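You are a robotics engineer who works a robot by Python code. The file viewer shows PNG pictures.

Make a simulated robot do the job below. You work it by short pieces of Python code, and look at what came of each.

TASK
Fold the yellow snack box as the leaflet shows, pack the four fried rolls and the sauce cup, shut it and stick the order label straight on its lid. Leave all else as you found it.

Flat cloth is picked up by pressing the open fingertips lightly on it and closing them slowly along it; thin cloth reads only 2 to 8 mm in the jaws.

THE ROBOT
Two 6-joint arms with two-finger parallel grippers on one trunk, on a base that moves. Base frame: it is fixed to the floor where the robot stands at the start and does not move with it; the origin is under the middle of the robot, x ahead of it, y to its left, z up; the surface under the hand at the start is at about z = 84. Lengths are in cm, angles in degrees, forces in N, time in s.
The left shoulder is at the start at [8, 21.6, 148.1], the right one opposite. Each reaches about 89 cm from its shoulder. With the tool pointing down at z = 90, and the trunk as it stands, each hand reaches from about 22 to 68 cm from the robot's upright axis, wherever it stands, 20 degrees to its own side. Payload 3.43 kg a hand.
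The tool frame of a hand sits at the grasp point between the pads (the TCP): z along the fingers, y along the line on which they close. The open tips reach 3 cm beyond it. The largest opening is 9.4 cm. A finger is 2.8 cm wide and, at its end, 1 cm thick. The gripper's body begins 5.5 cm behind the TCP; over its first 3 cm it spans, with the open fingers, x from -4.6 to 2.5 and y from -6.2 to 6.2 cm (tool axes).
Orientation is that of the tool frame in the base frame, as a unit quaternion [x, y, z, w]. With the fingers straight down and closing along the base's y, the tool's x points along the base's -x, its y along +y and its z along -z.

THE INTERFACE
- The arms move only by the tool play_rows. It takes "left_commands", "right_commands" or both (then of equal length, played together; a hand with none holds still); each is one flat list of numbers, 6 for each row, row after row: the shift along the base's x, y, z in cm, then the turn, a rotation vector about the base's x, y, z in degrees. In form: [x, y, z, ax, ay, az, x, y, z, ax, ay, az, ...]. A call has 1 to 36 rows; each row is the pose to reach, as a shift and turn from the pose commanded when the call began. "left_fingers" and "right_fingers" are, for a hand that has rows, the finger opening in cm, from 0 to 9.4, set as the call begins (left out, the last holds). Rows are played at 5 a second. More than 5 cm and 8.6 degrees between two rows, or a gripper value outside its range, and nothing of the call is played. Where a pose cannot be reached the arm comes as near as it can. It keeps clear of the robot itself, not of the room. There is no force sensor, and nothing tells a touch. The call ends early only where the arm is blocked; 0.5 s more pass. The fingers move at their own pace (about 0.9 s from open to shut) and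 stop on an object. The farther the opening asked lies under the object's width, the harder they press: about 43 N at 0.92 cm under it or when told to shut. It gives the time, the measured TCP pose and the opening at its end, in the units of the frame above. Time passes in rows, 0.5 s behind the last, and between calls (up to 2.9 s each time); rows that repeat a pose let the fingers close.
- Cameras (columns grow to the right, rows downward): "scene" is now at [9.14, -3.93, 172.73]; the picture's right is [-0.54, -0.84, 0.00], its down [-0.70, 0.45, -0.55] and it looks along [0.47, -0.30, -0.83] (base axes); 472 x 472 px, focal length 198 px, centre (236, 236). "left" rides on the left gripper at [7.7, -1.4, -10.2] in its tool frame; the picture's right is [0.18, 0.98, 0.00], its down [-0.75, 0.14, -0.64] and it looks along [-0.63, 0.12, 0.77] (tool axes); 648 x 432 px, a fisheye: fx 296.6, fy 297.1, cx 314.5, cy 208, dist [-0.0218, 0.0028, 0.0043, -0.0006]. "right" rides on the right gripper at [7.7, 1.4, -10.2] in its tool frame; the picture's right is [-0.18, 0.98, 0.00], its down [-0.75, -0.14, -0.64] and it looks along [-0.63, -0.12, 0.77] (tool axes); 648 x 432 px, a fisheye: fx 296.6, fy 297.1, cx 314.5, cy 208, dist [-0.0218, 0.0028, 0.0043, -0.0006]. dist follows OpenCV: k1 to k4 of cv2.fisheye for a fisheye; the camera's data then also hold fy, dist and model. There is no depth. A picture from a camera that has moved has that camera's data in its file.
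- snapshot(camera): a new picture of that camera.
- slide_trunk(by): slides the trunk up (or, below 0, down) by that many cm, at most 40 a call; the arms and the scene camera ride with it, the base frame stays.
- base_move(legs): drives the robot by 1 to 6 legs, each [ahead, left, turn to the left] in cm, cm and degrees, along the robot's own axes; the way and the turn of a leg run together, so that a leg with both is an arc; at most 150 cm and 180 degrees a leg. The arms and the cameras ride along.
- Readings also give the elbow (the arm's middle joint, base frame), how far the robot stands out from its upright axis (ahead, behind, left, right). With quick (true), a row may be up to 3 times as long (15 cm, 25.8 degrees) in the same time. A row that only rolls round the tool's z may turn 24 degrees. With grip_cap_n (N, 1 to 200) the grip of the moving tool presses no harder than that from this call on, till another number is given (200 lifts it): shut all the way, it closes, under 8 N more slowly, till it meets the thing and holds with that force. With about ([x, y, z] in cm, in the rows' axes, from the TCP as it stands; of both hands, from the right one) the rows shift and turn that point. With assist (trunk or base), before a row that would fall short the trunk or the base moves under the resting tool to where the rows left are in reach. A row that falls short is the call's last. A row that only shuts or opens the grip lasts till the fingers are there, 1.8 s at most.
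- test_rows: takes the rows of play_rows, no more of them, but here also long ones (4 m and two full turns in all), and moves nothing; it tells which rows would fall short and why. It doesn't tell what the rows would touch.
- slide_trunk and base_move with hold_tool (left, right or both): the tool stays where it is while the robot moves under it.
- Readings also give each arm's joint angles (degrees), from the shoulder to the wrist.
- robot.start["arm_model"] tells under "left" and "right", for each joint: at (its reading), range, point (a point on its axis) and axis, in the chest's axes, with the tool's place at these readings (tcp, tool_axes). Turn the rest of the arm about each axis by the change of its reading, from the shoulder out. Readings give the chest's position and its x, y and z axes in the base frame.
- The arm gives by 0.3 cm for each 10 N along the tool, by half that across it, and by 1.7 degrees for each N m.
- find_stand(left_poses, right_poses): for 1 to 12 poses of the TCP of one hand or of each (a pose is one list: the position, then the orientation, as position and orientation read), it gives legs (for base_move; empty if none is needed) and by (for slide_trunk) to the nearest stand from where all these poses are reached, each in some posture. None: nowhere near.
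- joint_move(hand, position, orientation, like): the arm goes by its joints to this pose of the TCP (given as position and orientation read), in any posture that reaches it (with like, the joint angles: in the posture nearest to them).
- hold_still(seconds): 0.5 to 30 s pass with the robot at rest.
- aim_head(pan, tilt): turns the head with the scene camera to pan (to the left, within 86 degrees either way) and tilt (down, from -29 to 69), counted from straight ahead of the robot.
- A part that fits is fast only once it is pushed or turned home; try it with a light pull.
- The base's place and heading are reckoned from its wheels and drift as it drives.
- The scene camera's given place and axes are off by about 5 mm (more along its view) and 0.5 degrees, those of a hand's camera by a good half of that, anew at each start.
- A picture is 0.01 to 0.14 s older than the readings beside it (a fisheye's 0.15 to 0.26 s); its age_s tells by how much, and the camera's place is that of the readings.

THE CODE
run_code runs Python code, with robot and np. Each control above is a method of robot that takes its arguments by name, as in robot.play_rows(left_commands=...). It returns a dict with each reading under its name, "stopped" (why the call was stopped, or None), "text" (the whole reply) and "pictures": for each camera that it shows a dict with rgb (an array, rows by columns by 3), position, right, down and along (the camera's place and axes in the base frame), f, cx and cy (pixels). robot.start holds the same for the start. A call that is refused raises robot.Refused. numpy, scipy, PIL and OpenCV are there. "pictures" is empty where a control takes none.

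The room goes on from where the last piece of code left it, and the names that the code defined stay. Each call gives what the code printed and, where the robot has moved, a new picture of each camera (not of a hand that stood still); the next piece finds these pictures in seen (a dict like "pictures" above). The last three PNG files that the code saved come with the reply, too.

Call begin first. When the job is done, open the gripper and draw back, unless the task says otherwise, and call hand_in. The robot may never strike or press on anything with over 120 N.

Request:
begin()

```text
The code runs in /workdir/runs/start0.
time: 0.0
left_position: [45.79, 5.25, 102.59]
left_orientation: [0.0, 1.0, 0.0, 0.0]
left_grip_width: 9.4
left_joint angles: [-23.2, 11.2, 0.0, 103.4, 0.0, -114.6, 23.2]
left_elbow: [17.83, 17.48, 113.15]
right_position: [30.06, -68.03, 102.4]
right_orientation: [0.0, 1.0, 0.0, 0.0]
right_grip_width: 9.41
right_joint angles: [64.7, 27.3, 0.0, 79.3, 0.0, -106.6, -64.7]
right_elbow: [16.5, -39.36, 117.22]
trunk travel left (down, up): [-81.2, 2.8]
robot x, y, heading: [0.15, -0.11, -0.0]
stands out: [50.9, 33.2, 30.7, 74.2]
chest position: [0.19, -0.06, 148.16]
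chest axes: [[1.0, 0.0, -0.0002], [0.0, 1.0, 0.0001], [0.0002, -0.0001, 1.0]]
head pan, tilt: [-32.6, 56.5]
at 0 s; pictures: scene, right, left
```

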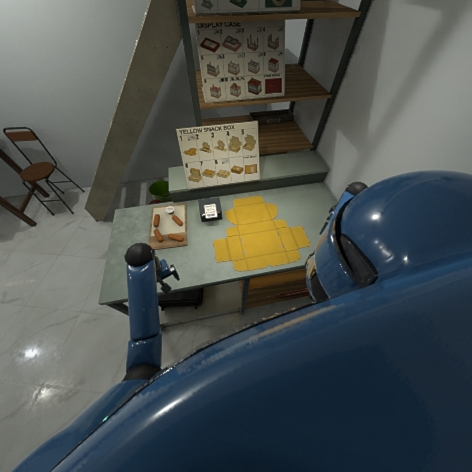

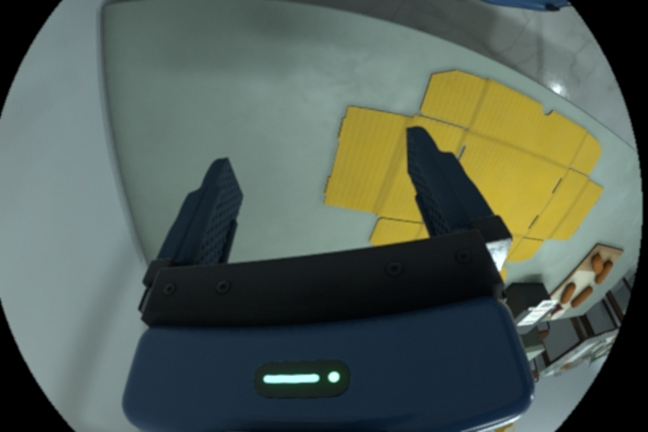

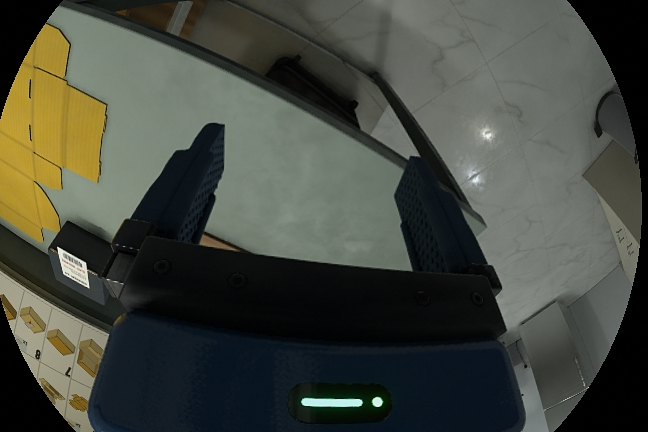

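```python
import numpy as np, cv2, json
from PIL import Image
s=robot.start
for k,v in s.items():
    if k not in('pictures','text'): print(k,v)
for k,p in s['pictures'].items():
    print(k,{a:b for a,b in p.items() if a!='rgb'})
im=s['pictures']['scene']['rgb']
Image.fromarray(im[100:330,90:350]).resize((1300,1150),Image.LANCZOS).save('a.png')
```

```text
stopped None
time 0.0
left_position [45.79, 5.25, 102.59]
left_orientation [0.0, 1.0, 0.0, 0.0]
left_grip_width 9.4
left_joint angles [-23.2, 11.2, 0.0, 103.4, 0.0, -114.6, 23.2]
left_elbow [17.83, 17.48, 113.15]
right_position [30.06, -68.03, 102.4]
right_orientation [0.0, 1.0, 0.0, 0.0]
right_grip_width 9.41
right_joint angles [64.7, 27.3, 0.0, 79.3, 0.0, -106.6, -64.7]
right_elbow [16.5, -39.36, 117.22]
trunk travel left (down, up) [-81.2, 2.8]
robot x, y, heading [0.15, -0.11, -0.0]
stands out [50.9, 33.2, 30.7, 74.2]
chest position [0.19, -0.06, 148.16]
chest axes [[1.0, 0.0, -0.0002], [0.0, 1.0, 0.0001], [0.0002, -0.0001, 1.0]]
head pan, tilt [-32.6, 56.5]
arm_model {'left': {'at': [-23.16, 11.15, 0.0, 103.41, 0.0, -114.56, 23.16], 'range': [[-107.0, 107.0], [-66.0, 124.0], [0.0, 0.0], [2.0, 147.0], [-164.0, 164.0], [-115.0, 115.0], [-172.0, 172.0]], 'point': [[7.97, 21.58, 10.21], [7.97, 21.58, 0.02], [9.91, 20.75, -10.65], [17.76, 17.39, -34.82], [27.68, 13.15, -33.96], [45.73, 5.43, -24.98], [45.73, 5.43, -31.98]], 'axis': [[-0.0002, 0.0001, 1.0], [-0.3933, -0.9194, 0.0001], [0.0, 0.0, 0.0], [-0.3933, -0.9194, 0.0001], [-0.8361, 0.3577, -0.4159], [-0.3933, -0.9194, 0.0], [-0.0002, 0.0001, 1.0]], 'slides': [False, False, False, False, False, False, False], 'tcp': [45.74, 5.43, -45.48], 'tool_axes': [[-1.0, 0.0001, -0.0002], [0.0001, 1.0, -0.0001], [0.0002, -0.0001, -1.0]]}, 'right': {'at': [64.66, 27.27, 0.0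, 79.29, -0.01, -106.57, -64.66], 'range': [[-107.0, 107.0], [-66.0, 124.0], [0.0, 0.0], [2.0, 147.0], [-164.0, 164.0], [-115.0, 115.0], [-172.0, 172.0]], 'point': [[7.97, -21.54, 10.21], [7.97, -21.54, 0.03], [10.11, -26.05, -9.64], [16.49, -39.53, -30.49], [21.11, -49.28, -31.14], [29.97, -67.99, -24.98], [29.97, -67.99, -31.98]], 'axis': [[0.0002, -0.0001, -1.0], [-0.9038, -0.428, -0.0001], [0.0, 0.0, 0.0], [-0.9038, -0.428, -0.0001], [0.4102, -0.8663, 0.2852], [-0.9038, -0.4279, 0.0], [0.0001, -0.0001, -1.0]], 'slides': [False, False, False, False, False, False, False], 'tcp': [29.97, -67.99, -45.48], 'tool_axes': [[-1.0, 0.0001, -0.0001], [0.0001, 1.0, -0.0001], [0.0001, -0.0001, -1.0]]}}
scene {'position': array([  9.14,  -3.93, 172.73]), 'right': array([-0.5386, -0.8425,  0.    ]), 'down': array([-0.7024,  0.4491, -0.5523]), 'along': array([ 0.4653, -0.2975, -0.8337]), 'f': 197.5, 'cx': 236.0, 'cy': 236.0, 'age_s': 0.037}
right {'position': array([ 22.42, -66.73, 112.59]), 'right': array([1.846e-01, 9.828e-01, 5.000e-04]), 'down': array([ 0.7536, -0.1418,  0.6419]), 'along': array([ 0.6309, -0.1181, -0.7668]), 'f': 296.6, 'cx': 314.5, 'cy': 208.0, 'fy': 297.1, 'dist': array([-0.0218,  0.0028,  0.0043, -0.0006]), 'model': 'fisheye', 'age_s': 0.227}
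left {'position': array([ 37.87,   3.98, 112.61]), 'right': array([-0.1847,  0.9828,  0.0011]), 'down': array([0.7532, 0.1409, 0.6425]), 'along': array([ 0.6313,  0.1196, -0.7663]), 'f': 296.6, 'cx': 314.5, 'cy': 208.0, 'fy': 297.1, 'dist': array([-0.0218,  0.0028,  0.0043, -0.0006]), 'model': 'fisheye', 'age_s': 0.239}
at 0 s; pictures: a.png
```

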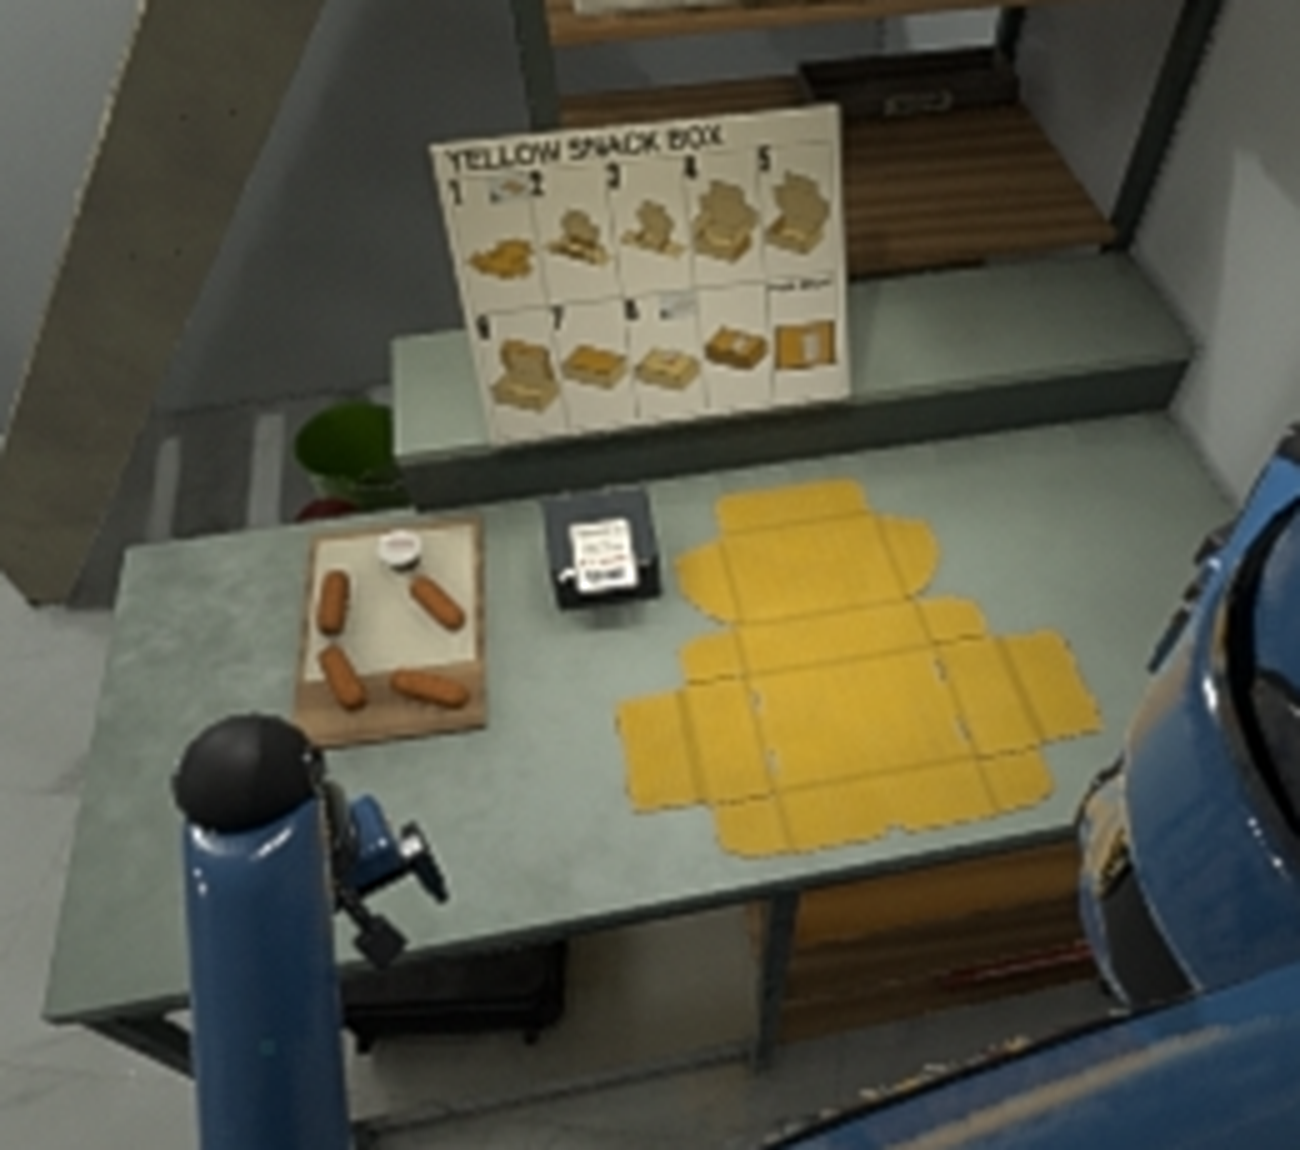

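```python
from scipy.spatial.transform import Rotation as Rot
def ray(p,u,v):
    if p.get('model')=='fisheye':
        K=np.array([[p['f'],0,p['cx']],[0,p['fy'],p['cy']],[0,0,1.]])
        x=(u-p['cx'])/p['f']; y=(v-p['cy'])/p['fy']
        rd=np.hypot(x,y); k=p['dist']; th=rd
        for i in range(20):
            th=th-(th*(1+k[0]*th**2+k[1]*th**4+k[2]*th**6+k[3]*th**8)-rd)/(1+3*k[0]*th**2+5*k[1]*th**4+7*k[2]*th**6+9*k[3]*th**8)
        if rd<1e-9: d=np.array([0,0,1.])
        else: d=np.array([np.sin(th)*x/rd,np.sin(th)*y/rd,np.cos(th)])
    else:
        d=np.array([(u-p['cx'])/p['f'],(v-p['cy'])/p['f'],1.])
    w=d[0]*np.array(p['right'])+d[1]*np.array(p['down'])+d[2]*np.array(p['along'])
    return w/np.linalg.norm(w)
def onz(p,u,v,z=84.):
    d=ray(p,u,v); o=np.array(p['position']); return o+d*(z-o[2])/d[2]
def proj(p,X):
    X=np.atleast_2d(np.array(X,float))-np.array(p['position'])
    x=X@np.array(p['right']);y=X@np.array(p['down']);z=X@np.array(p['along'])
    if p.get('model')=='fisheye':
        r=np.hypot(x,y)+1e-12; th=np.arctan2(r,z); k=p['dist']
        rd=th*(1+k[0]*th**2+k[1]*th**4+k[2]*th**6+k[3]*th**8)
        return np.stack([p['cx']+p['f']*rd*x/r,p['cy']+p['fy']*rd*y/r],-1)
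    return np.stack([p['cx']+p['f']*x/z,p['cy']+p['f']*y/z],-1)
def tri(obs):
    A=np.zeros((3,3));b=np.zeros(3)
    for p,u,v in obs:
        d=ray(p,u,v);M=np.eye(3)-np.outer(d,d);A+=M;b+=M@np.array(p['position'])
    X=np.linalg.solve(A,b)
    return X,[np.round(proj(p,X)[0]-[u,v],1) for p,u,v in obs]
np.set_printoptions(precision=2,suppress=True,linewidth=150)
P0=s['pictures']['scene']
def z5(x,y): return 90+x/5-0.4,100+y/5-0.4
for n,(x,y) in dict(tabFL=(48,1018),tabFmid=(1075,828),tabBL=(128,548),tabBR=(1165,412),baseFL=(778,795),baseFR=(975,757),baseBL=(750,675),baseBR=(935,645),frontL=(790,852),frontR=(1000,812),lidBL=(722,542),lidBR=(872,512),flapL=(718,487),flapR=(858,480),sideL=(618,705),sideL2=(632,812),sideR=(1100,730),sideR2=(1058,632),trayFL=(295,748),trayFR=(487,725),trayBR=(482,518),prFL=(562,610),prFR=(660,598),riserL=(410,505)).items():
    print(n,onz(P0,*z5(x,y)))
for n,(x,y) in dict(lBL=(495,445),lBR=(848,398)).items():
    print(n,onz(P0,*z5(x,y),z=97))
```

```text
tabFL [61.2  34.19 84.  ]
tabFmid [ 26.04 -54.7   84.  ]
tabBL [113.22  14.41  84.  ]
tabBR [  63.88 -106.57   84.  ]
baseFL [ 44.74 -32.16  84.  ]
baseFR [ 37.45 -51.63  84.  ]
baseBL [ 58.38 -37.72  84.  ]
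baseBR [ 50.71 -57.14  84.  ]
frontL [ 39.02 -29.69  84.  ]
frontR [ 31.33 -49.65  84.  ]
lidBL [ 76.13 -45.35  84.  ]
lidBR [ 70.39 -63.3   84.  ]
flapL [ 84.03 -49.75  84.  ]
flapR [ 75.65 -65.1   84.  ]
sideL [ 62.71 -23.82  84.  ]
sideL2 [ 50.98 -18.91  84.  ]
sideR [ 32.9  -64.73  84.  ]
sideR2 [ 44.72 -69.82  84.  ]
trayFL [76.07  6.81 84.  ]
trayFR [ 67.93 -11.06  84.  ]
trayBR [ 95.04 -22.92  84.  ]
prFL [ 77.27 -24.64  84.  ]
prFR [ 72.79 -34.86  84.  ]
riserL [101.75 -16.4   84.  ]
lBL [ 91.57 -25.86  97.  ]
lBR [ 76.92 -62.91  97.  ]
at 0 s; pictures: none, as the robot has not moved
```

```python
from scipy.spatial.transform import Slerp
CMD={}
LAST={}
def sync(r,hands=('left','right')):
    for h in hands:
        CMD[h]=(np.array(r[h+'_position'],float),Rot.from_quat(r[h+'_orientation']))
def upd(r):
    LAST.update({k:v for k,v in r.items() if k!='pictures'})
sync(s);upd(s)
def seg(p0,R0,p1,R1,step=4.0,astep=7.5):
    a=np.degrees((R1*R0.inv()).magnitude()); d=np.linalg.norm(p1-p0)
    n=max(1,int(np.ceil(max(d/step,a/astep)-1e-6)))
    rv=(R1*R0.inv()).as_rotvec()
    return [(p0+(p1-p0)*i/n,Rot.from_rotvec(rv*i/n)*R0) for i in range(1,n+1)]
def rows_of(h,poses):
    p0,R0=CMD[h];out=[]
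    for p,R in poses:
        out+=list(p-p0)+list(np.degrees((R*R0.inv()).as_rotvec()))
    return [round(float(x),3) for x in out]
def play(L=None,R=None,lf=None,rf=None,verbose=True,**kw):
    # L,R: lists of (pos,Rot) in base frame, row by row
    n=max(len(L or []),len(R or []))
    if L: L=L+[L[-1]]*(n-len(L))
    if R: R=R+[R[-1]]*(n-len(R))
    i=0
    while i<n:
        a=dict(kw)
        if L:
            a['left_commands']=rows_of('left',L[i:i+36])
            if lf is not None and i==0:a['left_fingers']=lf
        if R:
            a['right_commands']=rows_of('right',R[i:i+36])
            if rf is not None and i==0:a['right_fingers']=rf
        r=robot.play_rows(**a);upd(r)
        if r['stopped']:
            print('STOPPED',r['stopped']); print(r['text'][:700])
            sync(r,[h for h,x in(('left',L),('right',R)) if x]); return r
        if L: CMD['left']=L[i:i+36][-1]
        if R: CMD['right']=R[i:i+36][-1]
        i+=36
    return r
def path(h,wps,step=4.0,astep=7.5):
    p,R=CMD[h];out=[]
    for q,S in wps:
        q=p if q is None else np.array(q,float); S=R if S is None else S
        out+=seg(p,R,q,S,step,astep);p,R=q,S
    return out
DOWN=Rot.from_quat([0,1,0,0])
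r=play(R=path('right',[([38,-25,104],None)]))
print(r['text'])
```

```text
time: 1.4
left_position: [45.81, 5.21, 102.56]
left_orientation: [0.0, 1.0, 0.0, 0.0]
left_grip_width: 9.4
left_joint angles: [-23.2, 11.2, 0.0, 103.3, 0.0, -114.5, 23.2]
left_elbow: [17.83, 17.48, 113.15]
right_position: [32.99, -53.28, 102.84]
right_orientation: [0.0, 1.0, -0.001, 0.0]
right_grip_width: 9.41
right_joint angles: [51.6, 10.1, 0.0, 105.4, -0.1, -115.4, -51.6]
right_elbow: [14.36, -29.49, 113.33]
right hand out of reach, approached as far as the arm can: row 4 (row 4: joint 5 at its end (1 is at the shoulder); short by 1.1 cm and 0.0 degrees)
right joints allow a turn about the tool's z of: [220.0, -120.0]
trunk travel left (down, up): [-81.2, 2.8]
robot x, y, heading: [0.15, -0.11, -0.0]
stands out: [50.9, 33.2, 30.7, 59.4]
chest position: [0.18, -0.1, 148.16]
chest axes: [[1.0, 0.0, -0.0002], [0.0, 1.0, 0.0004], [0.0002, -0.0004, 1.0]]
head pan, tilt: [-32.6, 56.5]
at 1 s; pictures: scene, right
```

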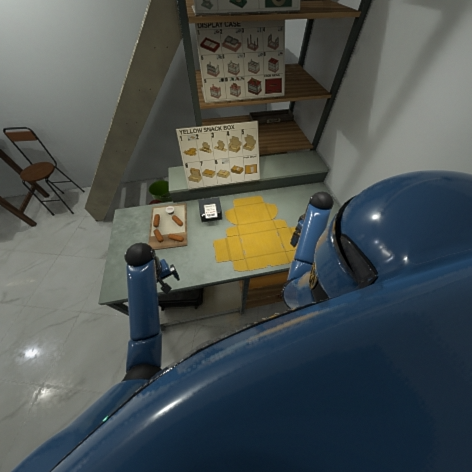

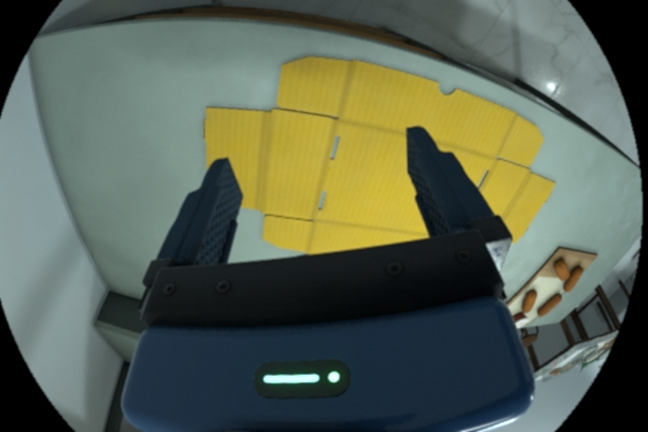

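```python
print([k for k in r.keys()])
AM=s['arm_model']
def fk(h,q,pts=False):
    m=AM[h];Rm=np.eye(3);t=np.zeros(3);P=[]
    for i in range(7):
        ax=np.array(m['axis'][i]);pt=np.array(m['point'][i])
        P.append(Rm@pt+t)
        if i==2: continue
        Ri=Rot.from_rotvec(ax/np.linalg.norm(ax)*np.radians(q[i]-m['at'][i])).as_matrix()
        t=t+Rm@(pt-Ri@pt);Rm=Rm@Ri
    p=Rm@np.array(m['tcp'])+t; T=Rm@np.array(m['tool_axes']).T
    return (p,T,P) if pts else (p,T)
from scipy.optimize import least_squares
IDX=[0,1,3,4,5,6]
def chest():
    return np.array(LAST['chest position']),np.array(LAST['chest axes']).T
def ik(h,p,R,q0=None,ch=None):
    c,C=ch or chest()
    pc=C.T@(np.array(p)-c);Rc=C.T@R.as_matrix()
    q0=np.array(LAST[h+'_joint angles'] if q0 is None else q0,float)
    rg=np.array(AM[h]['range'])[IDX]
    def f(x):
        q=np.zeros(7);q[IDX]=x;a,T=fk(h,q)
        return np.r_[a-pc,20*Rot.from_matrix(T@Rc.T).as_rotvec()]
    o=least_squares(f,np.clip(q0[IDX],rg[:,0]+.01,rg[:,1]-.01),bounds=(rg[:,0],rg[:,1]),xtol=1e-4,ftol=1e-4)
    q=np.zeros(7);q[IDX]=o.x
    return q,np.linalg.norm(o.fun)
c,C=chest()
for h in('left','right'):
    p,T=fk(h,LAST[h+'_joint angles']);print(C@p+c,LAST[h+'_position'])
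sync(r)
for z in (87,92,100,108):
    print(z,[(x,np.round(ik('left',[x,10,z],DOWN)[0][[1,3,5]]).tolist(),round(ik('left',[x,10,z],DOWN)[1],1)) for x in (20,30,40,50,60,70)])
```

```text
['stopped', 'text', 'time', 'left_position', 'left_orientation', 'left_grip_width', 'left_joint angles', 'left_elbow', 'right_position', 'right_orientation', 'right_grip_width', 'right_joint angles', 'right_elbow', 'right hand out of reach, approached as far as the arm can', "right joints allow a turn about the tool's z of", 'trunk travel left (down, up)', 'robot x, y, heading', 'stands out', 'chest position', 'chest axes', 'head pan, tilt', 'pictures']
[ 45.94   5.31 102.65] [45.81, 5.21, 102.56]
[ 33.15 -53.22 102.96] [32.99, -53.28, 102.84]
87 [(20, [-29.0, 113.0, -83.0], np.float64(0.0)), (30, [-17.0, 105.0, -88.0], np.float64(0.0)), (40, [-2.0, 91.0, -89.0], np.float64(0.0)), (50, [13.0, 72.0, -85.0], np.float64(0.0)), (60, [35.0, 37.0, -72.0], np.float64(0.0)), (70, [50.0, 13.0, -54.0], np.float64(5.1))]
92 [(20, [-31.0, 123.0, -92.0], np.float64(0.0)), (30, [-17.0, 114.0, -97.0], np.float64(0.0)), (40, [-3.0, 101.0, -98.0], np.float64(0.0)), (50, [12.0, 82.0, -95.0], np.float64(0.0)), (60, [31.0, 54.0, -85.0], np.float64(0.0)), (70, [54.0, 12.0, -61.0], np.float64(3.0))]
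100 [(20, [-30.0, 137.0, -107.0], np.float64(0.0)), (30, [-16.0, 127.0, -112.0], np.float64(0.0)), (40, [-1.0, 113.0, -112.0], np.float64(0.0)), (50, [14.0, 95.0, -109.0], np.float64(0.0)), (60, [30.0, 70.0, -100.0], np.float64(0.0)), (70, [60.0, 12.0, -72.0], np.float64(0.2))]
108 [(20, [-29.0, 147.0, -115.0], np.float64(2.4)), (30, [-17.0, 140.0, -115.0], np.float64(3.3)), (40, [-2.0, 126.0, -115.0], np.float64(3.6)), (50, [15.0, 106.0, -115.0], np.float64(2.5)), (60, [32.0, 81.0, -113.0], np.float64(0.0)), (70, [52.0, 44.0, -96.0], np.float64(0.0))]
at 1 s; pictures: none, as the robot has not moved
```

```python
def play(L=None,R=None,lf=None,rf=None,**kw):
    n=max(len(L or []),len(R or []))
    if L: L=L+[L[-1]]*(n-len(L))
    if R: R=R+[R[-1]]*(n-len(R))
    i=0
    while i<n:
        a=dict(kw)
        if L:
            a['left_commands']=rows_of('left',L[i:i+36])
            if lf is not None and i==0:a['left_fingers']=lf
        if R:
            a['right_commands']=rows_of('right',R[i:i+36])
            if rf is not None and i==0:a['right_fingers']=rf
        r=robot.play_rows(**a);upd(r)
        odd=[k for k in r if k not in STD and 'allow a turn' not in k]
        for k in odd: print('NOTE',k,r[k])
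        if r['stopped'] or any('reach' in k or 'short' in k or 'block' in k for k in odd):
            print('STOPPED',r['stopped'])
            sync(r,[h for h,x in(('left',L),('right',R)) if x]); 
            raise RuntimeError('stopped: '+r['text'][:400])
        if L: CMD['left']=L[i:i+36][-1]
        if R: CMD['right']=R[i:i+36][-1]
        i+=36
    return r
STD=set(['stopped', 'text', 'time', 'left_position', 'left_orientation', 'left_grip_width', 'left_joint angles', 'left_elbow', 'right_position', 'right_orientation', 'right_grip_width', 'right_joint angles', 'right_elbow','trunk travel left (down, up)', 'robot x, y, heading', 'stands out', 'chest position', 'chest axes', 'head pan, tilt', 'pictures'])
r=play(R=path('right',[([40,-50,101],None),([48,-22,101],None)]))
print(r['stands out'],r['right_position'])
r=robot.base_move(legs=[[0,0,-21.6],[5,-21,0]]);upd(r);sync(r)
r=robot.aim_head(pan=0,tilt=50);upd(r)
print(r['text'])
```

```text
[52.1, 33.2, 30.7, 30.5] [47.42, -22.33, 100.96]
time: 8.5
left_position: [41.32, -32.94, 102.44]
left_orientation: [0.185, 0.983, 0.0, -0.001]
left_grip_width: 9.4
left_joint angles: [-23.2, 11.2, 0.0, 103.4, 0.0, -114.6, 23.2]
left_elbow: [19.59, -11.78, 113.48]
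right_position: [32.97, -59.4, 100.91]
right_orientation: [0.186, 0.983, -0.003, 0.002]
right_grip_width: 9.41
right_joint angles: [0.8, 7.9, 0.0, 104.7, -0.4, -112.3, -0.9]
right_elbow: [4.16, -47.67, 112.87]
trunk travel left (down, up): [-81.2, 2.8]
robot x, y, heading: [-3.34, -21.16, -21.5]
stands out: [52.1, 38.1, 37.8, 37.9]
chest position: [-3.25, -21.39, 148.11]
chest axes: [[0.9311, -0.3649, -0.0001], [0.3649, 0.9311, -0.0005], [0.0003, 0.0004, 1.0]]
head pan, tilt: [-0.1, 50.0]
at 8 s; pictures: scene, right, left
```

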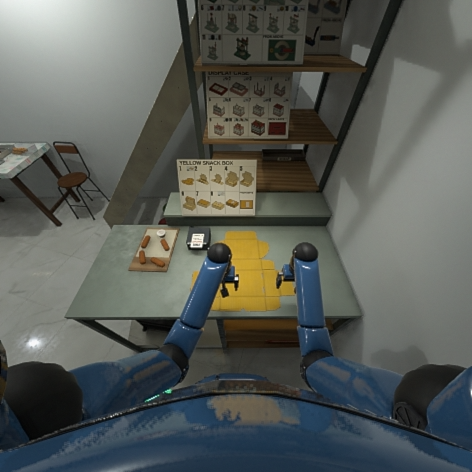

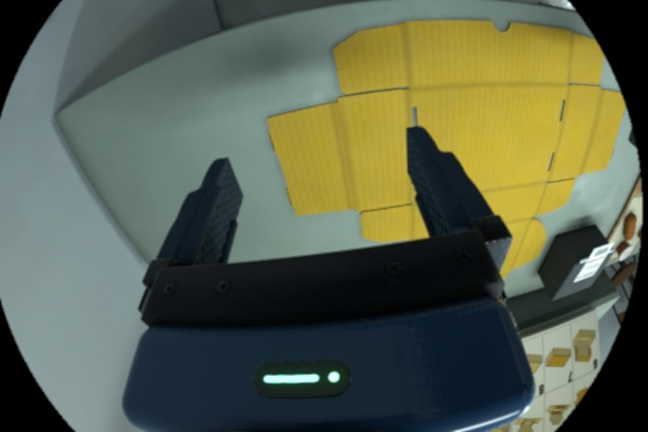

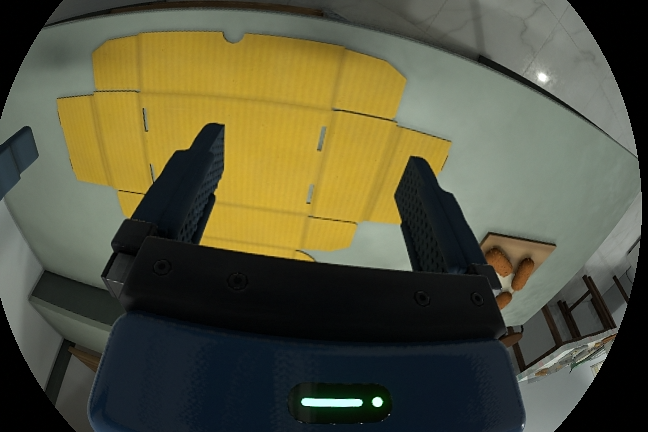

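```python
RW=Rot.from_euler('z',-21.6,degrees=True)
def toB(p): return RW.apply(np.array(p,float))
def toW(p): return RW.inv().apply(np.array(p,float))
def camW(p):
    q=dict(p)
    for k in('position','right','down','along'): q[k]=toW(p[k])
    return q
P1=seen['scene']
S0=camW(P0);S1=camW(P1)
for n,a,b in [('TL',z5(430,143),(176,159)),('TR',z5(838,103),(256,160)),('BL',z5(495,445),(183,215)),('BR',z5(848,398),(255,215)),('tabFL',z5(48,1018),(65,317)),('tabBL',z5(128,548),(112,225))]:
    print(n,tri([(S0,*a),(S1,*b)]))
print(onz(S1,65,317),onz(S1,361,315),onz(S1,112,225),onz(S1,329,225))
print(toW(LAST['chest position']),toW(LAST['left_position']),toW(LAST['right_position']))
Image.fromarray(P1['rgb'][130:340,110:350]).resize((1200,1050),Image.LANCZOS).save('a.png')
```

```text
TL (array([111.79,  10.23, 120.99]), [array([ 0. , -0.1]), array([0., 0.])])
TR (array([111.08, -31.02, 121.1 ]), [array([0.1, 0.3]), array([-0. , -0.3])])
BL (array([99.56, 10.25, 92.74]), [array([-0. , -0.2]), array([0. , 0.1])])
BR (array([100.1 , -32.04,  92.31]), [array([-0.1, -0.2]), array([0. , 0.2])])
tabFL (array([44.13, 54.06, 84.39]), [array([0.1, 0.1]), array([-0. , -0.1])])
tabBL (array([95.47, 52.31, 88.48]), [array([-0. , -0.1]), array([0. , 0.1])])
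[44.22 54.36 84.  ] [ 45.43 -76.39  84.  ] [99.72 56.21 84.  ] [100.12 -78.62  84.  ]
[  4.85 -21.08 148.11] [ 50.54 -15.42 102.44] [ 52.52 -43.09 100.91]
at 8 s; pictures: a.png
```

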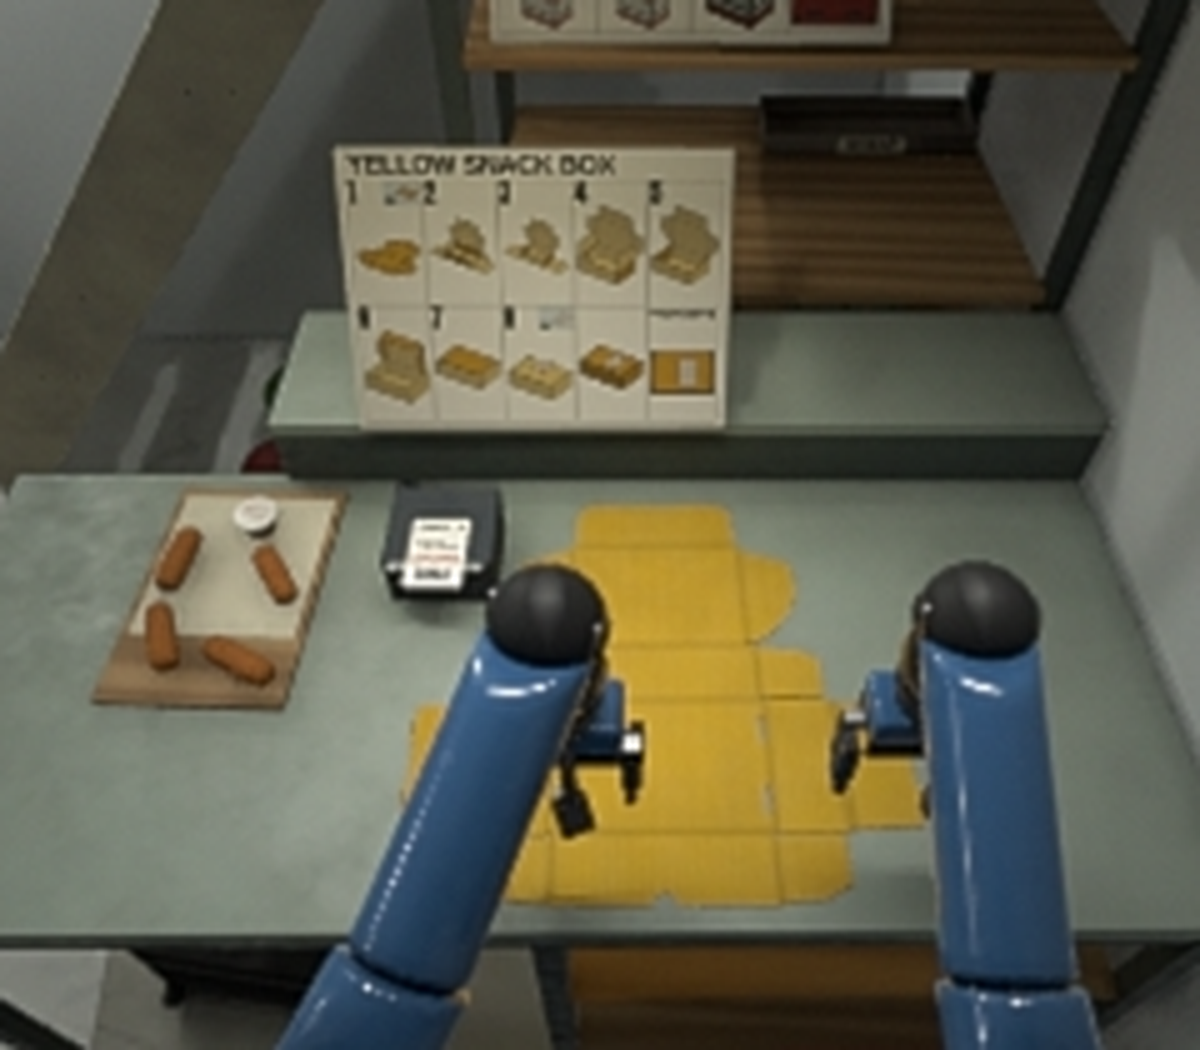

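```python
def RX(a):return Rot.from_euler('x',a,degrees=True)
def RY(a):return Rot.from_euler('y',a,degrees=True)
def RZ(a):return Rot.from_euler('z',a,degrees=True)
def ori(pitch=0,yaw=0,roll=0):
    # W frame; pitch>0: fingers swing forward; yaw about vertical; roll about tool z
    return RZ(yaw)*RY(-pitch)*DOWN*RZ(roll)
def cw(h): return toW(CMD[h][0]),RW.inv()*CMD[h][1]
def mw(h): return toW(LAST[h+'_position']),RW.inv()*Rot.from_quat(LAST[h+'_orientation'])
def wpath(h,wps,step=4.0,astep=7.5):
    return path(h,[(None if p is None else toB(p),None if R is None else RW*R) for p,R in wps],step,astep)
def check(h,poses,ch=None,q=None,show=False):
    worst=0;q=np.array(LAST[h+'_joint angles']) if q is None else q;jump=0
    for i,(p,R) in enumerate(poses):
        q1,e=ik(h,p,R,q,ch);jump=max(jump,np.abs(q1-q).max());q=q1
        if show: print(i,np.round(q),round(e,2))
        worst=max(worst,e)
    return worst,jump,q
def go(L=None,R=None,lf=None,rf=None,step=4.0,astep=7.5,hold=0,force=False,**kw):
    a=wpath('left',L,step,astep) if L else None
    b=wpath('right',R,step,astep) if R else None
    if a and hold:a+=[a[-1]]*hold
    if b and hold:b+=[b[-1]]*hold
    for h,x in(('left',a),('right',b)):
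        if x:
            e,j,q=check(h,x)
            if (e>0.25 or j>45) and not force:
                check(h,x,show=True);raise RuntimeError('unreachable %s %.2f jump %.0f'%(h,e,j))
    return play(a,b,lf,rf,**kw)
def trunk(by,**kw):
    r=robot.slide_trunk(by=by,**kw);upd(r);sync(r);print(r['stopped'],r['chest position']);return r
def snap(c):
    r=robot.snapshot(camera=c);upd(r);return camW(r['pictures'][c])
def st():
    for h in('left','right'):
        p,R=mw(h);pc,Rc=cw(h)
        print(h,p,'err',p-pc,np.degrees((R*Rc.inv()).as_rotvec()),'z',R.apply([0,0,1]),'y',R.apply([0,1,0]),'w',LAST[h+'_grip_width'],'q',LAST[h+'_joint angles'])
    print('t',LAST['time'],'chest',toW(LAST['chest position']))
def pinhole(p,target,up,f=900,size=(1200,900)):
    o=np.array(p['position']);a=np.array(target,float)-o;a/=np.linalg.norm(a)
    rr=np.cross(a,up);rr/=np.linalg.norm(rr);d=np.cross(a,rr)
    U,V=np.meshgrid(np.arange(size[0])-size[0]/2,np.arange(size[1])-size[1]/2)
    X=o+a+U[...,None]/f*rr+V[...,None]/f*d
    uv=proj(p,X.reshape(-1,3)).reshape(size[1],size[0],2).astype(np.float32)
    im=cv2.remap(p['rgb'],uv[...,0],uv[...,1],cv2.INTER_CUBIC)
    return dict(rgb=im,position=o,right=rr,down=d,along=a,f=f,cx=size[0]/2,cy=size[1]/2)
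def plane(p,o,ex,ey,w,h,sc=20):
    U,V=np.meshgrid(np.arange(int(w*sc))/sc,np.arange(int(h*sc))/sc)
    X=np.array(o,float)+U[...,None]*np.array(ex,float)+V[...,None]*np.array(ey,float)
    uv=proj(p,X.reshape(-1,3)).reshape(U.shape+(2,)).astype(np.float32)
    return cv2.remap(p['rgb'],uv[...,0],uv[...,1],cv2.INTER_CUBIC)
def save(im,n='a.png'): Image.fromarray(im['rgb'] if isinstance(im,dict) else im).save(n)
go(L=[([68,-8,108],ori(25)),([75,-8,126],ori(55))],R=[([62,-45,103],ori(20)),([68,-45,120],ori(45))])
trunk(-12)
go(L=[([92,-9,117],ori(55))])
st()
p=snap('left')
LO=np.array([111.5,10.2,121.05]);LEX=np.array([0,-1,0.]);LEY=np.array([-11.7,0,-28.5]);LEY/=np.linalg.norm(LEY)
save(plane(p,LO-2*LEX-2*LEY,LEX,LEY,46,35,28))
```

```text
None [-3.28, -21.3, 136.01]
left [ 91.85  -8.77 117.  ] err [-0.15  0.23  0.  ] [0.07 0.11 0.21] z [ 0.82  0.   -0.58] y [-0.  1.  0.] w 9.4 q [-8.7, 57.1, 0.0, 56.6, -8.2, -59.4, 9.1]
right [ 67.99 -45.33 107.73] err [-0.03 -0.09 -0.08] [0.06 0.01 0.15] z [ 0.71  0.01 -0.71] y [-0.  1.  0.] w 9.41 q [4.0, 18.8, 0.0, 115.0, 2.9, -88.9, -2.7]
t 15.7 chest [  4.8  -21.01 136.01]
at 16 s; pictures: scene, right, left, a.png
```

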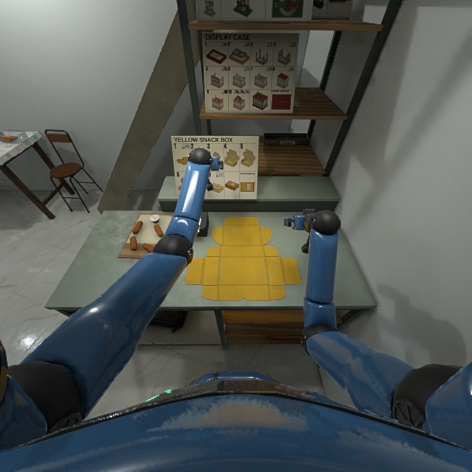

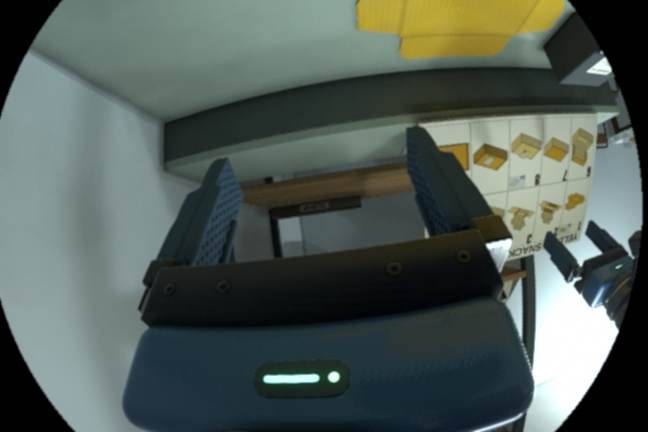

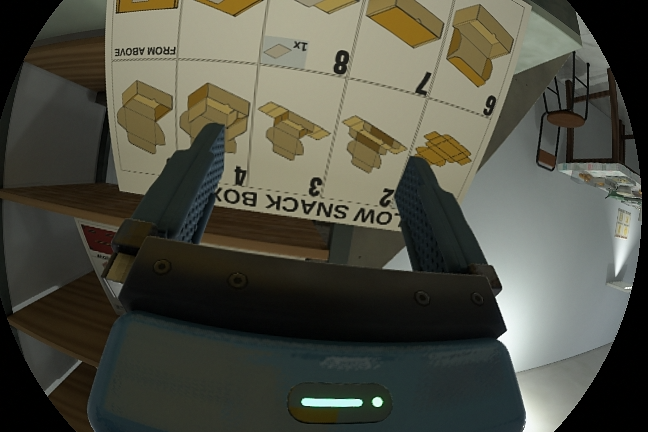

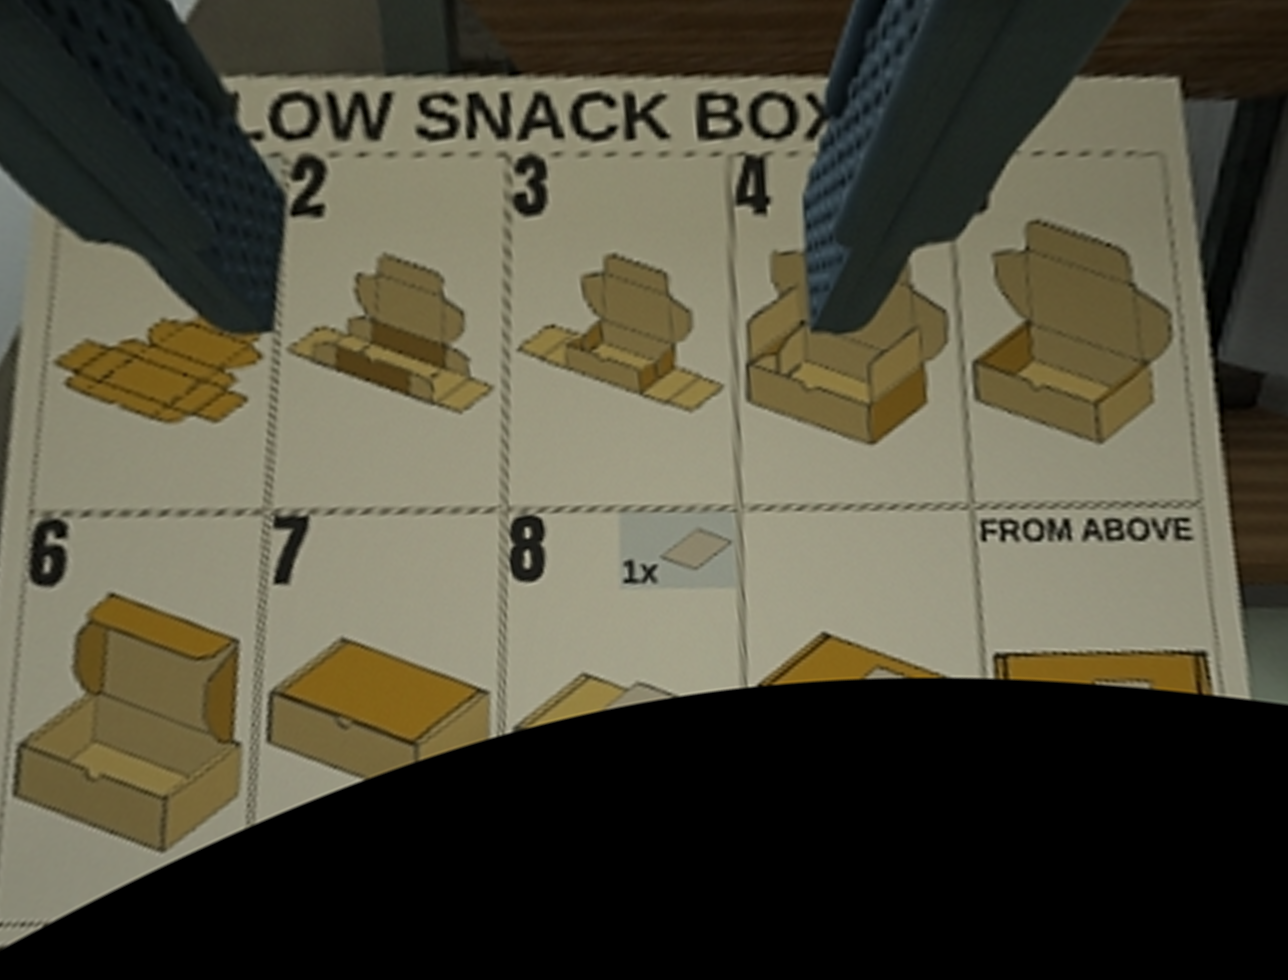

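```python
go(L=[([94,-18,117],ori(55))])
p=snap('left');A=plane(p,LO-2*LEX-1*LEY,LEX,LEY,46,20,28)
go(L=[([94,0,117],ori(55))])
p=snap('left');B=plane(p,LO-2*LEX-1*LEY,LEX,LEY,46,20,28)
save(np.vstack([A,B]),'a.png')
go(L=[([92,-3,106],ori(50))])
p=snap('left');A=plane(p,LO-2*LEX+14*LEY,LEX,LEY,46,20,28)
go(L=[([92,-20,106],ori(50))])
p=snap('left');B=plane(p,LO-2*LEX+14*LEY,LEX,LEY,46,20,28)
save(np.vstack([A,B]),'b.png')
```

```text
0 [ -6.  56.   0.  42.  -7. -48.   8.] 0.0
1 [ -9.  57.   0.  39. -10. -47.  13.] 0.0
2 [-12.  60.   0.  34. -13. -45.  17.] 0.0
3 [-15.  64.   0.  25. -18. -41.  23.] 0.0
4 [-18.  70.   0.  13. -23. -36.  31.] 0.47
Traceback (most recent call last):
  File "code8", line 9, in <module>
    go(L=[([92,-20,106],ori(50))])
    ~~^^^^^^^^^^^^^^^^^^^^^^^^^^^^
  File "code7", line 28, in go
    check(h,x,show=True);raise RuntimeError('unreachable %s %.2f jump %.0f'%(h,e,j))
                         ^^^^^^^^^^^^^^^^^^^^^^^^^^^^^^^^^^^^^^^^^^^^^^^^^^^^^^^^^^^
RuntimeError: unreachable left 0.47 jump 13
at 20 s; pictures: scene, left, a.png
```

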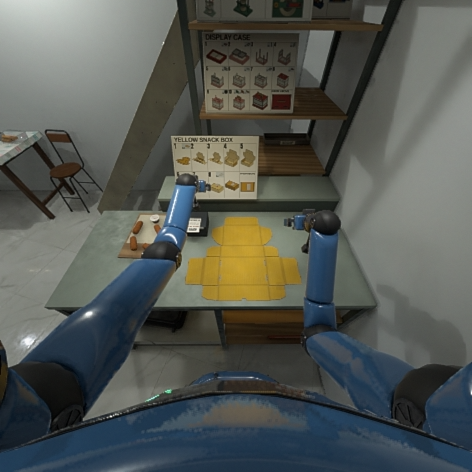

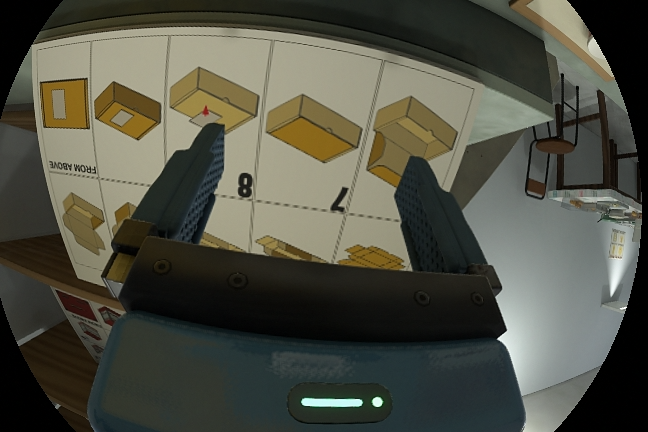

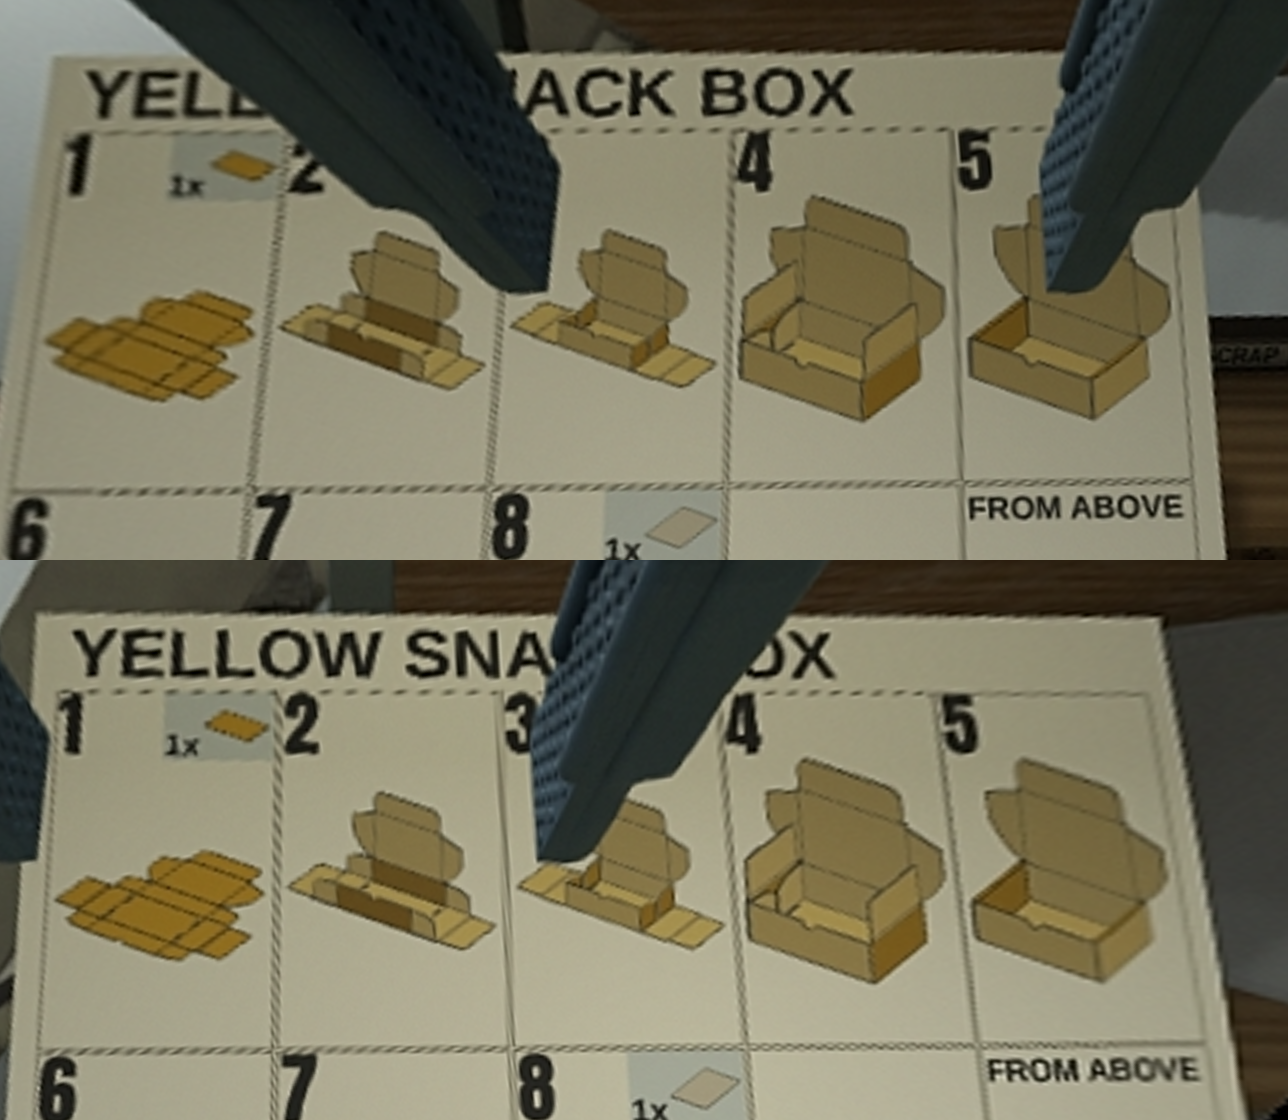

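```python
go(L=[([90,-19,108],ori(52))])
p=snap('left');B=plane(p,LO-2*LEX+14*LEY,LEX,LEY,46,20,28)
save(np.vstack([A,B]),'b.png')
save(plane(p,LO+24*LEX+17*LEY,LEX,LEY,19,13,60),'a.png')
```

```text
at 22 s; pictures: scene, left, b.png, a.png
```

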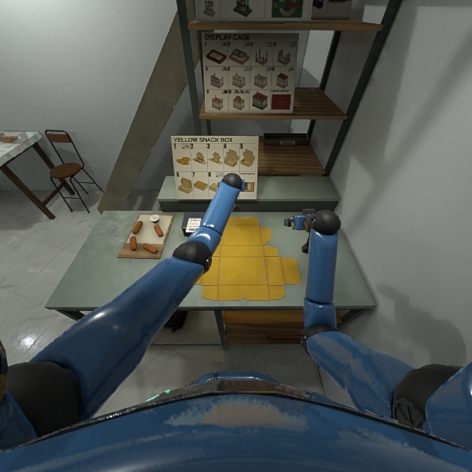

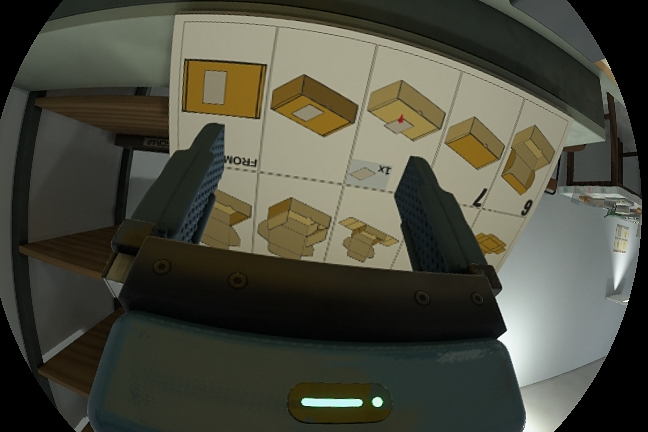

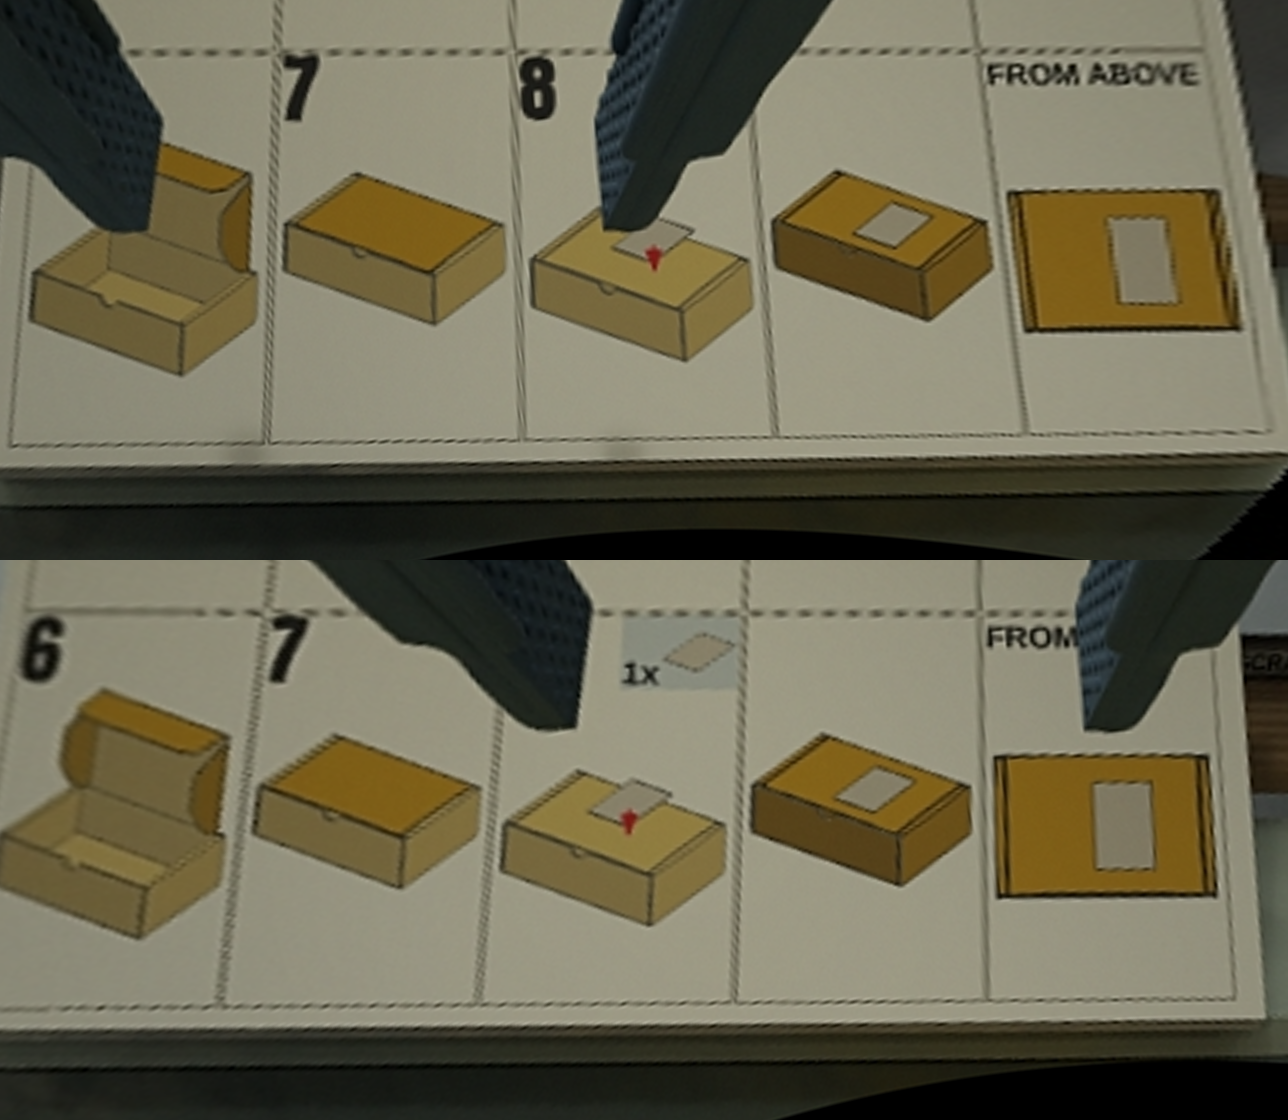

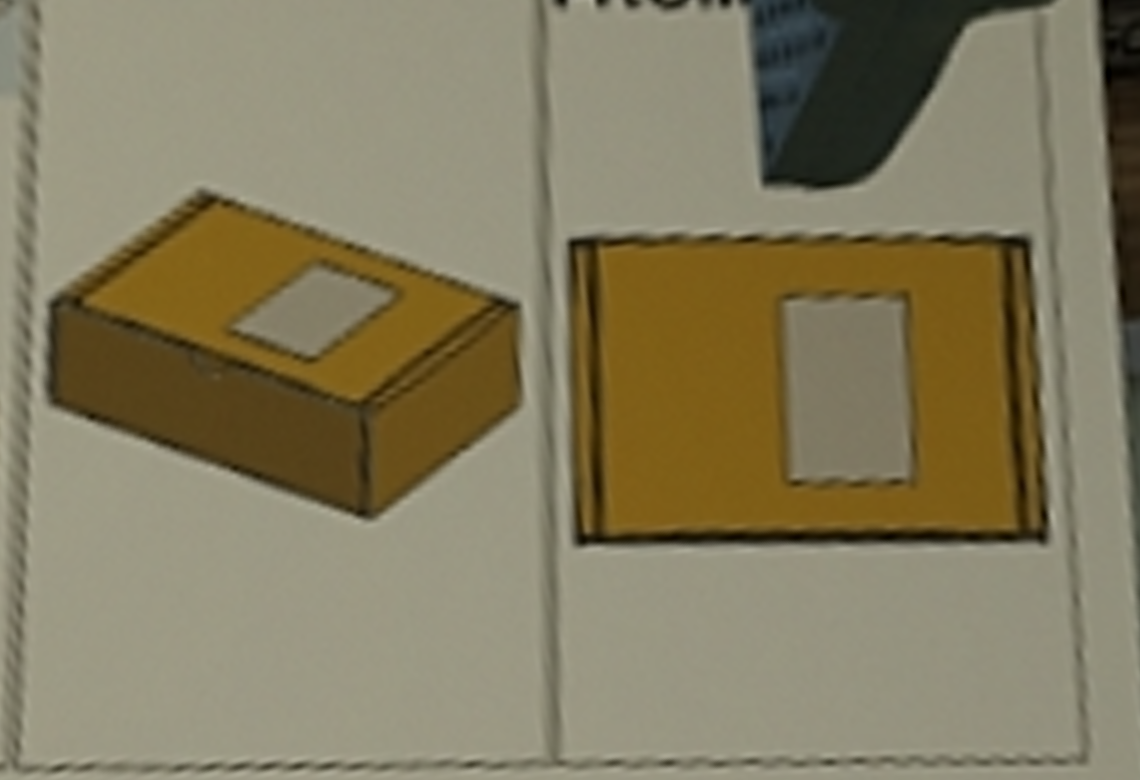

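```python
go(L=[([80,-15,112],ori(30))])
trunk(12)
views=[]
for pos,pit in [([74,-22,112],0+5),([62,-22,103],-8)]:
    try:
        go(L=[(pos,ori(pit))]);views.append(snap('left'))
    except RuntimeError as e: print(e)
st()
def top(p,x0=44,x1=102,y0=-55,y1=5,z=84,sc=20,grid=True):
    im=plane(p,[x1,y1,z],[0,-1,0],[-1,0,0],y1-y0,x1-x0,sc).copy()
    if grid:
        g=5 if sc<35 else 2
        for x in range(int(np.ceil(x0/g))*g,int(x1)+1,g):
            r_=int((x1-x)*sc);cv2.line(im,(0,r_),(14,r_),(255,0,0),1);cv2.putText(im,str(x),(16,r_+4),0,0.45,(255,0,0),1)
            for y in range(int(np.ceil(y0/g))*g,int(y1)+1,g): cv2.circle(im,(int((y1-y)*sc),r_),1,(255,0,0),-1)
        for y in range(int(np.ceil(y0/g))*g,int(y1)+1,g):
            c_=int((y1-y)*sc);cv2.line(im,(c_,0),(c_,14),(255,0,0),1);cv2.putText(im,str(y),(c_-12,28),0,0.45,(255,0,0),1)
    return im
for i,p in enumerate(views): save(top(p),'v%d.png'%i)
```

```text
None [-3.24, -21.45, 147.79]
left [ 62.06 -22.03 103.12] err [ 0.06 -0.03  0.12] [ 0.14 -0.15  0.1 ] z [-0.14  0.   -0.99] y [-0.  1.  0.] w 9.4 q [-23.7, 37.0, 0.0, 63.7, 3.1, -107.9, 24.4]
right [ 68.09 -45.21 119.75] err [0.08 0.09 0.01] [0. 0. 0.] z [ 0.71  0.01 -0.71] y [-0.  1.  0.] w 9.41 q [4.0, 19.0, 0.0, 115.2, 2.9, -89.2, -2.7]
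t 27.8 chest [  4.88 -21.14 147.79]
at 28 s; pictures: scene, right, left, v0.png, v1.png
```

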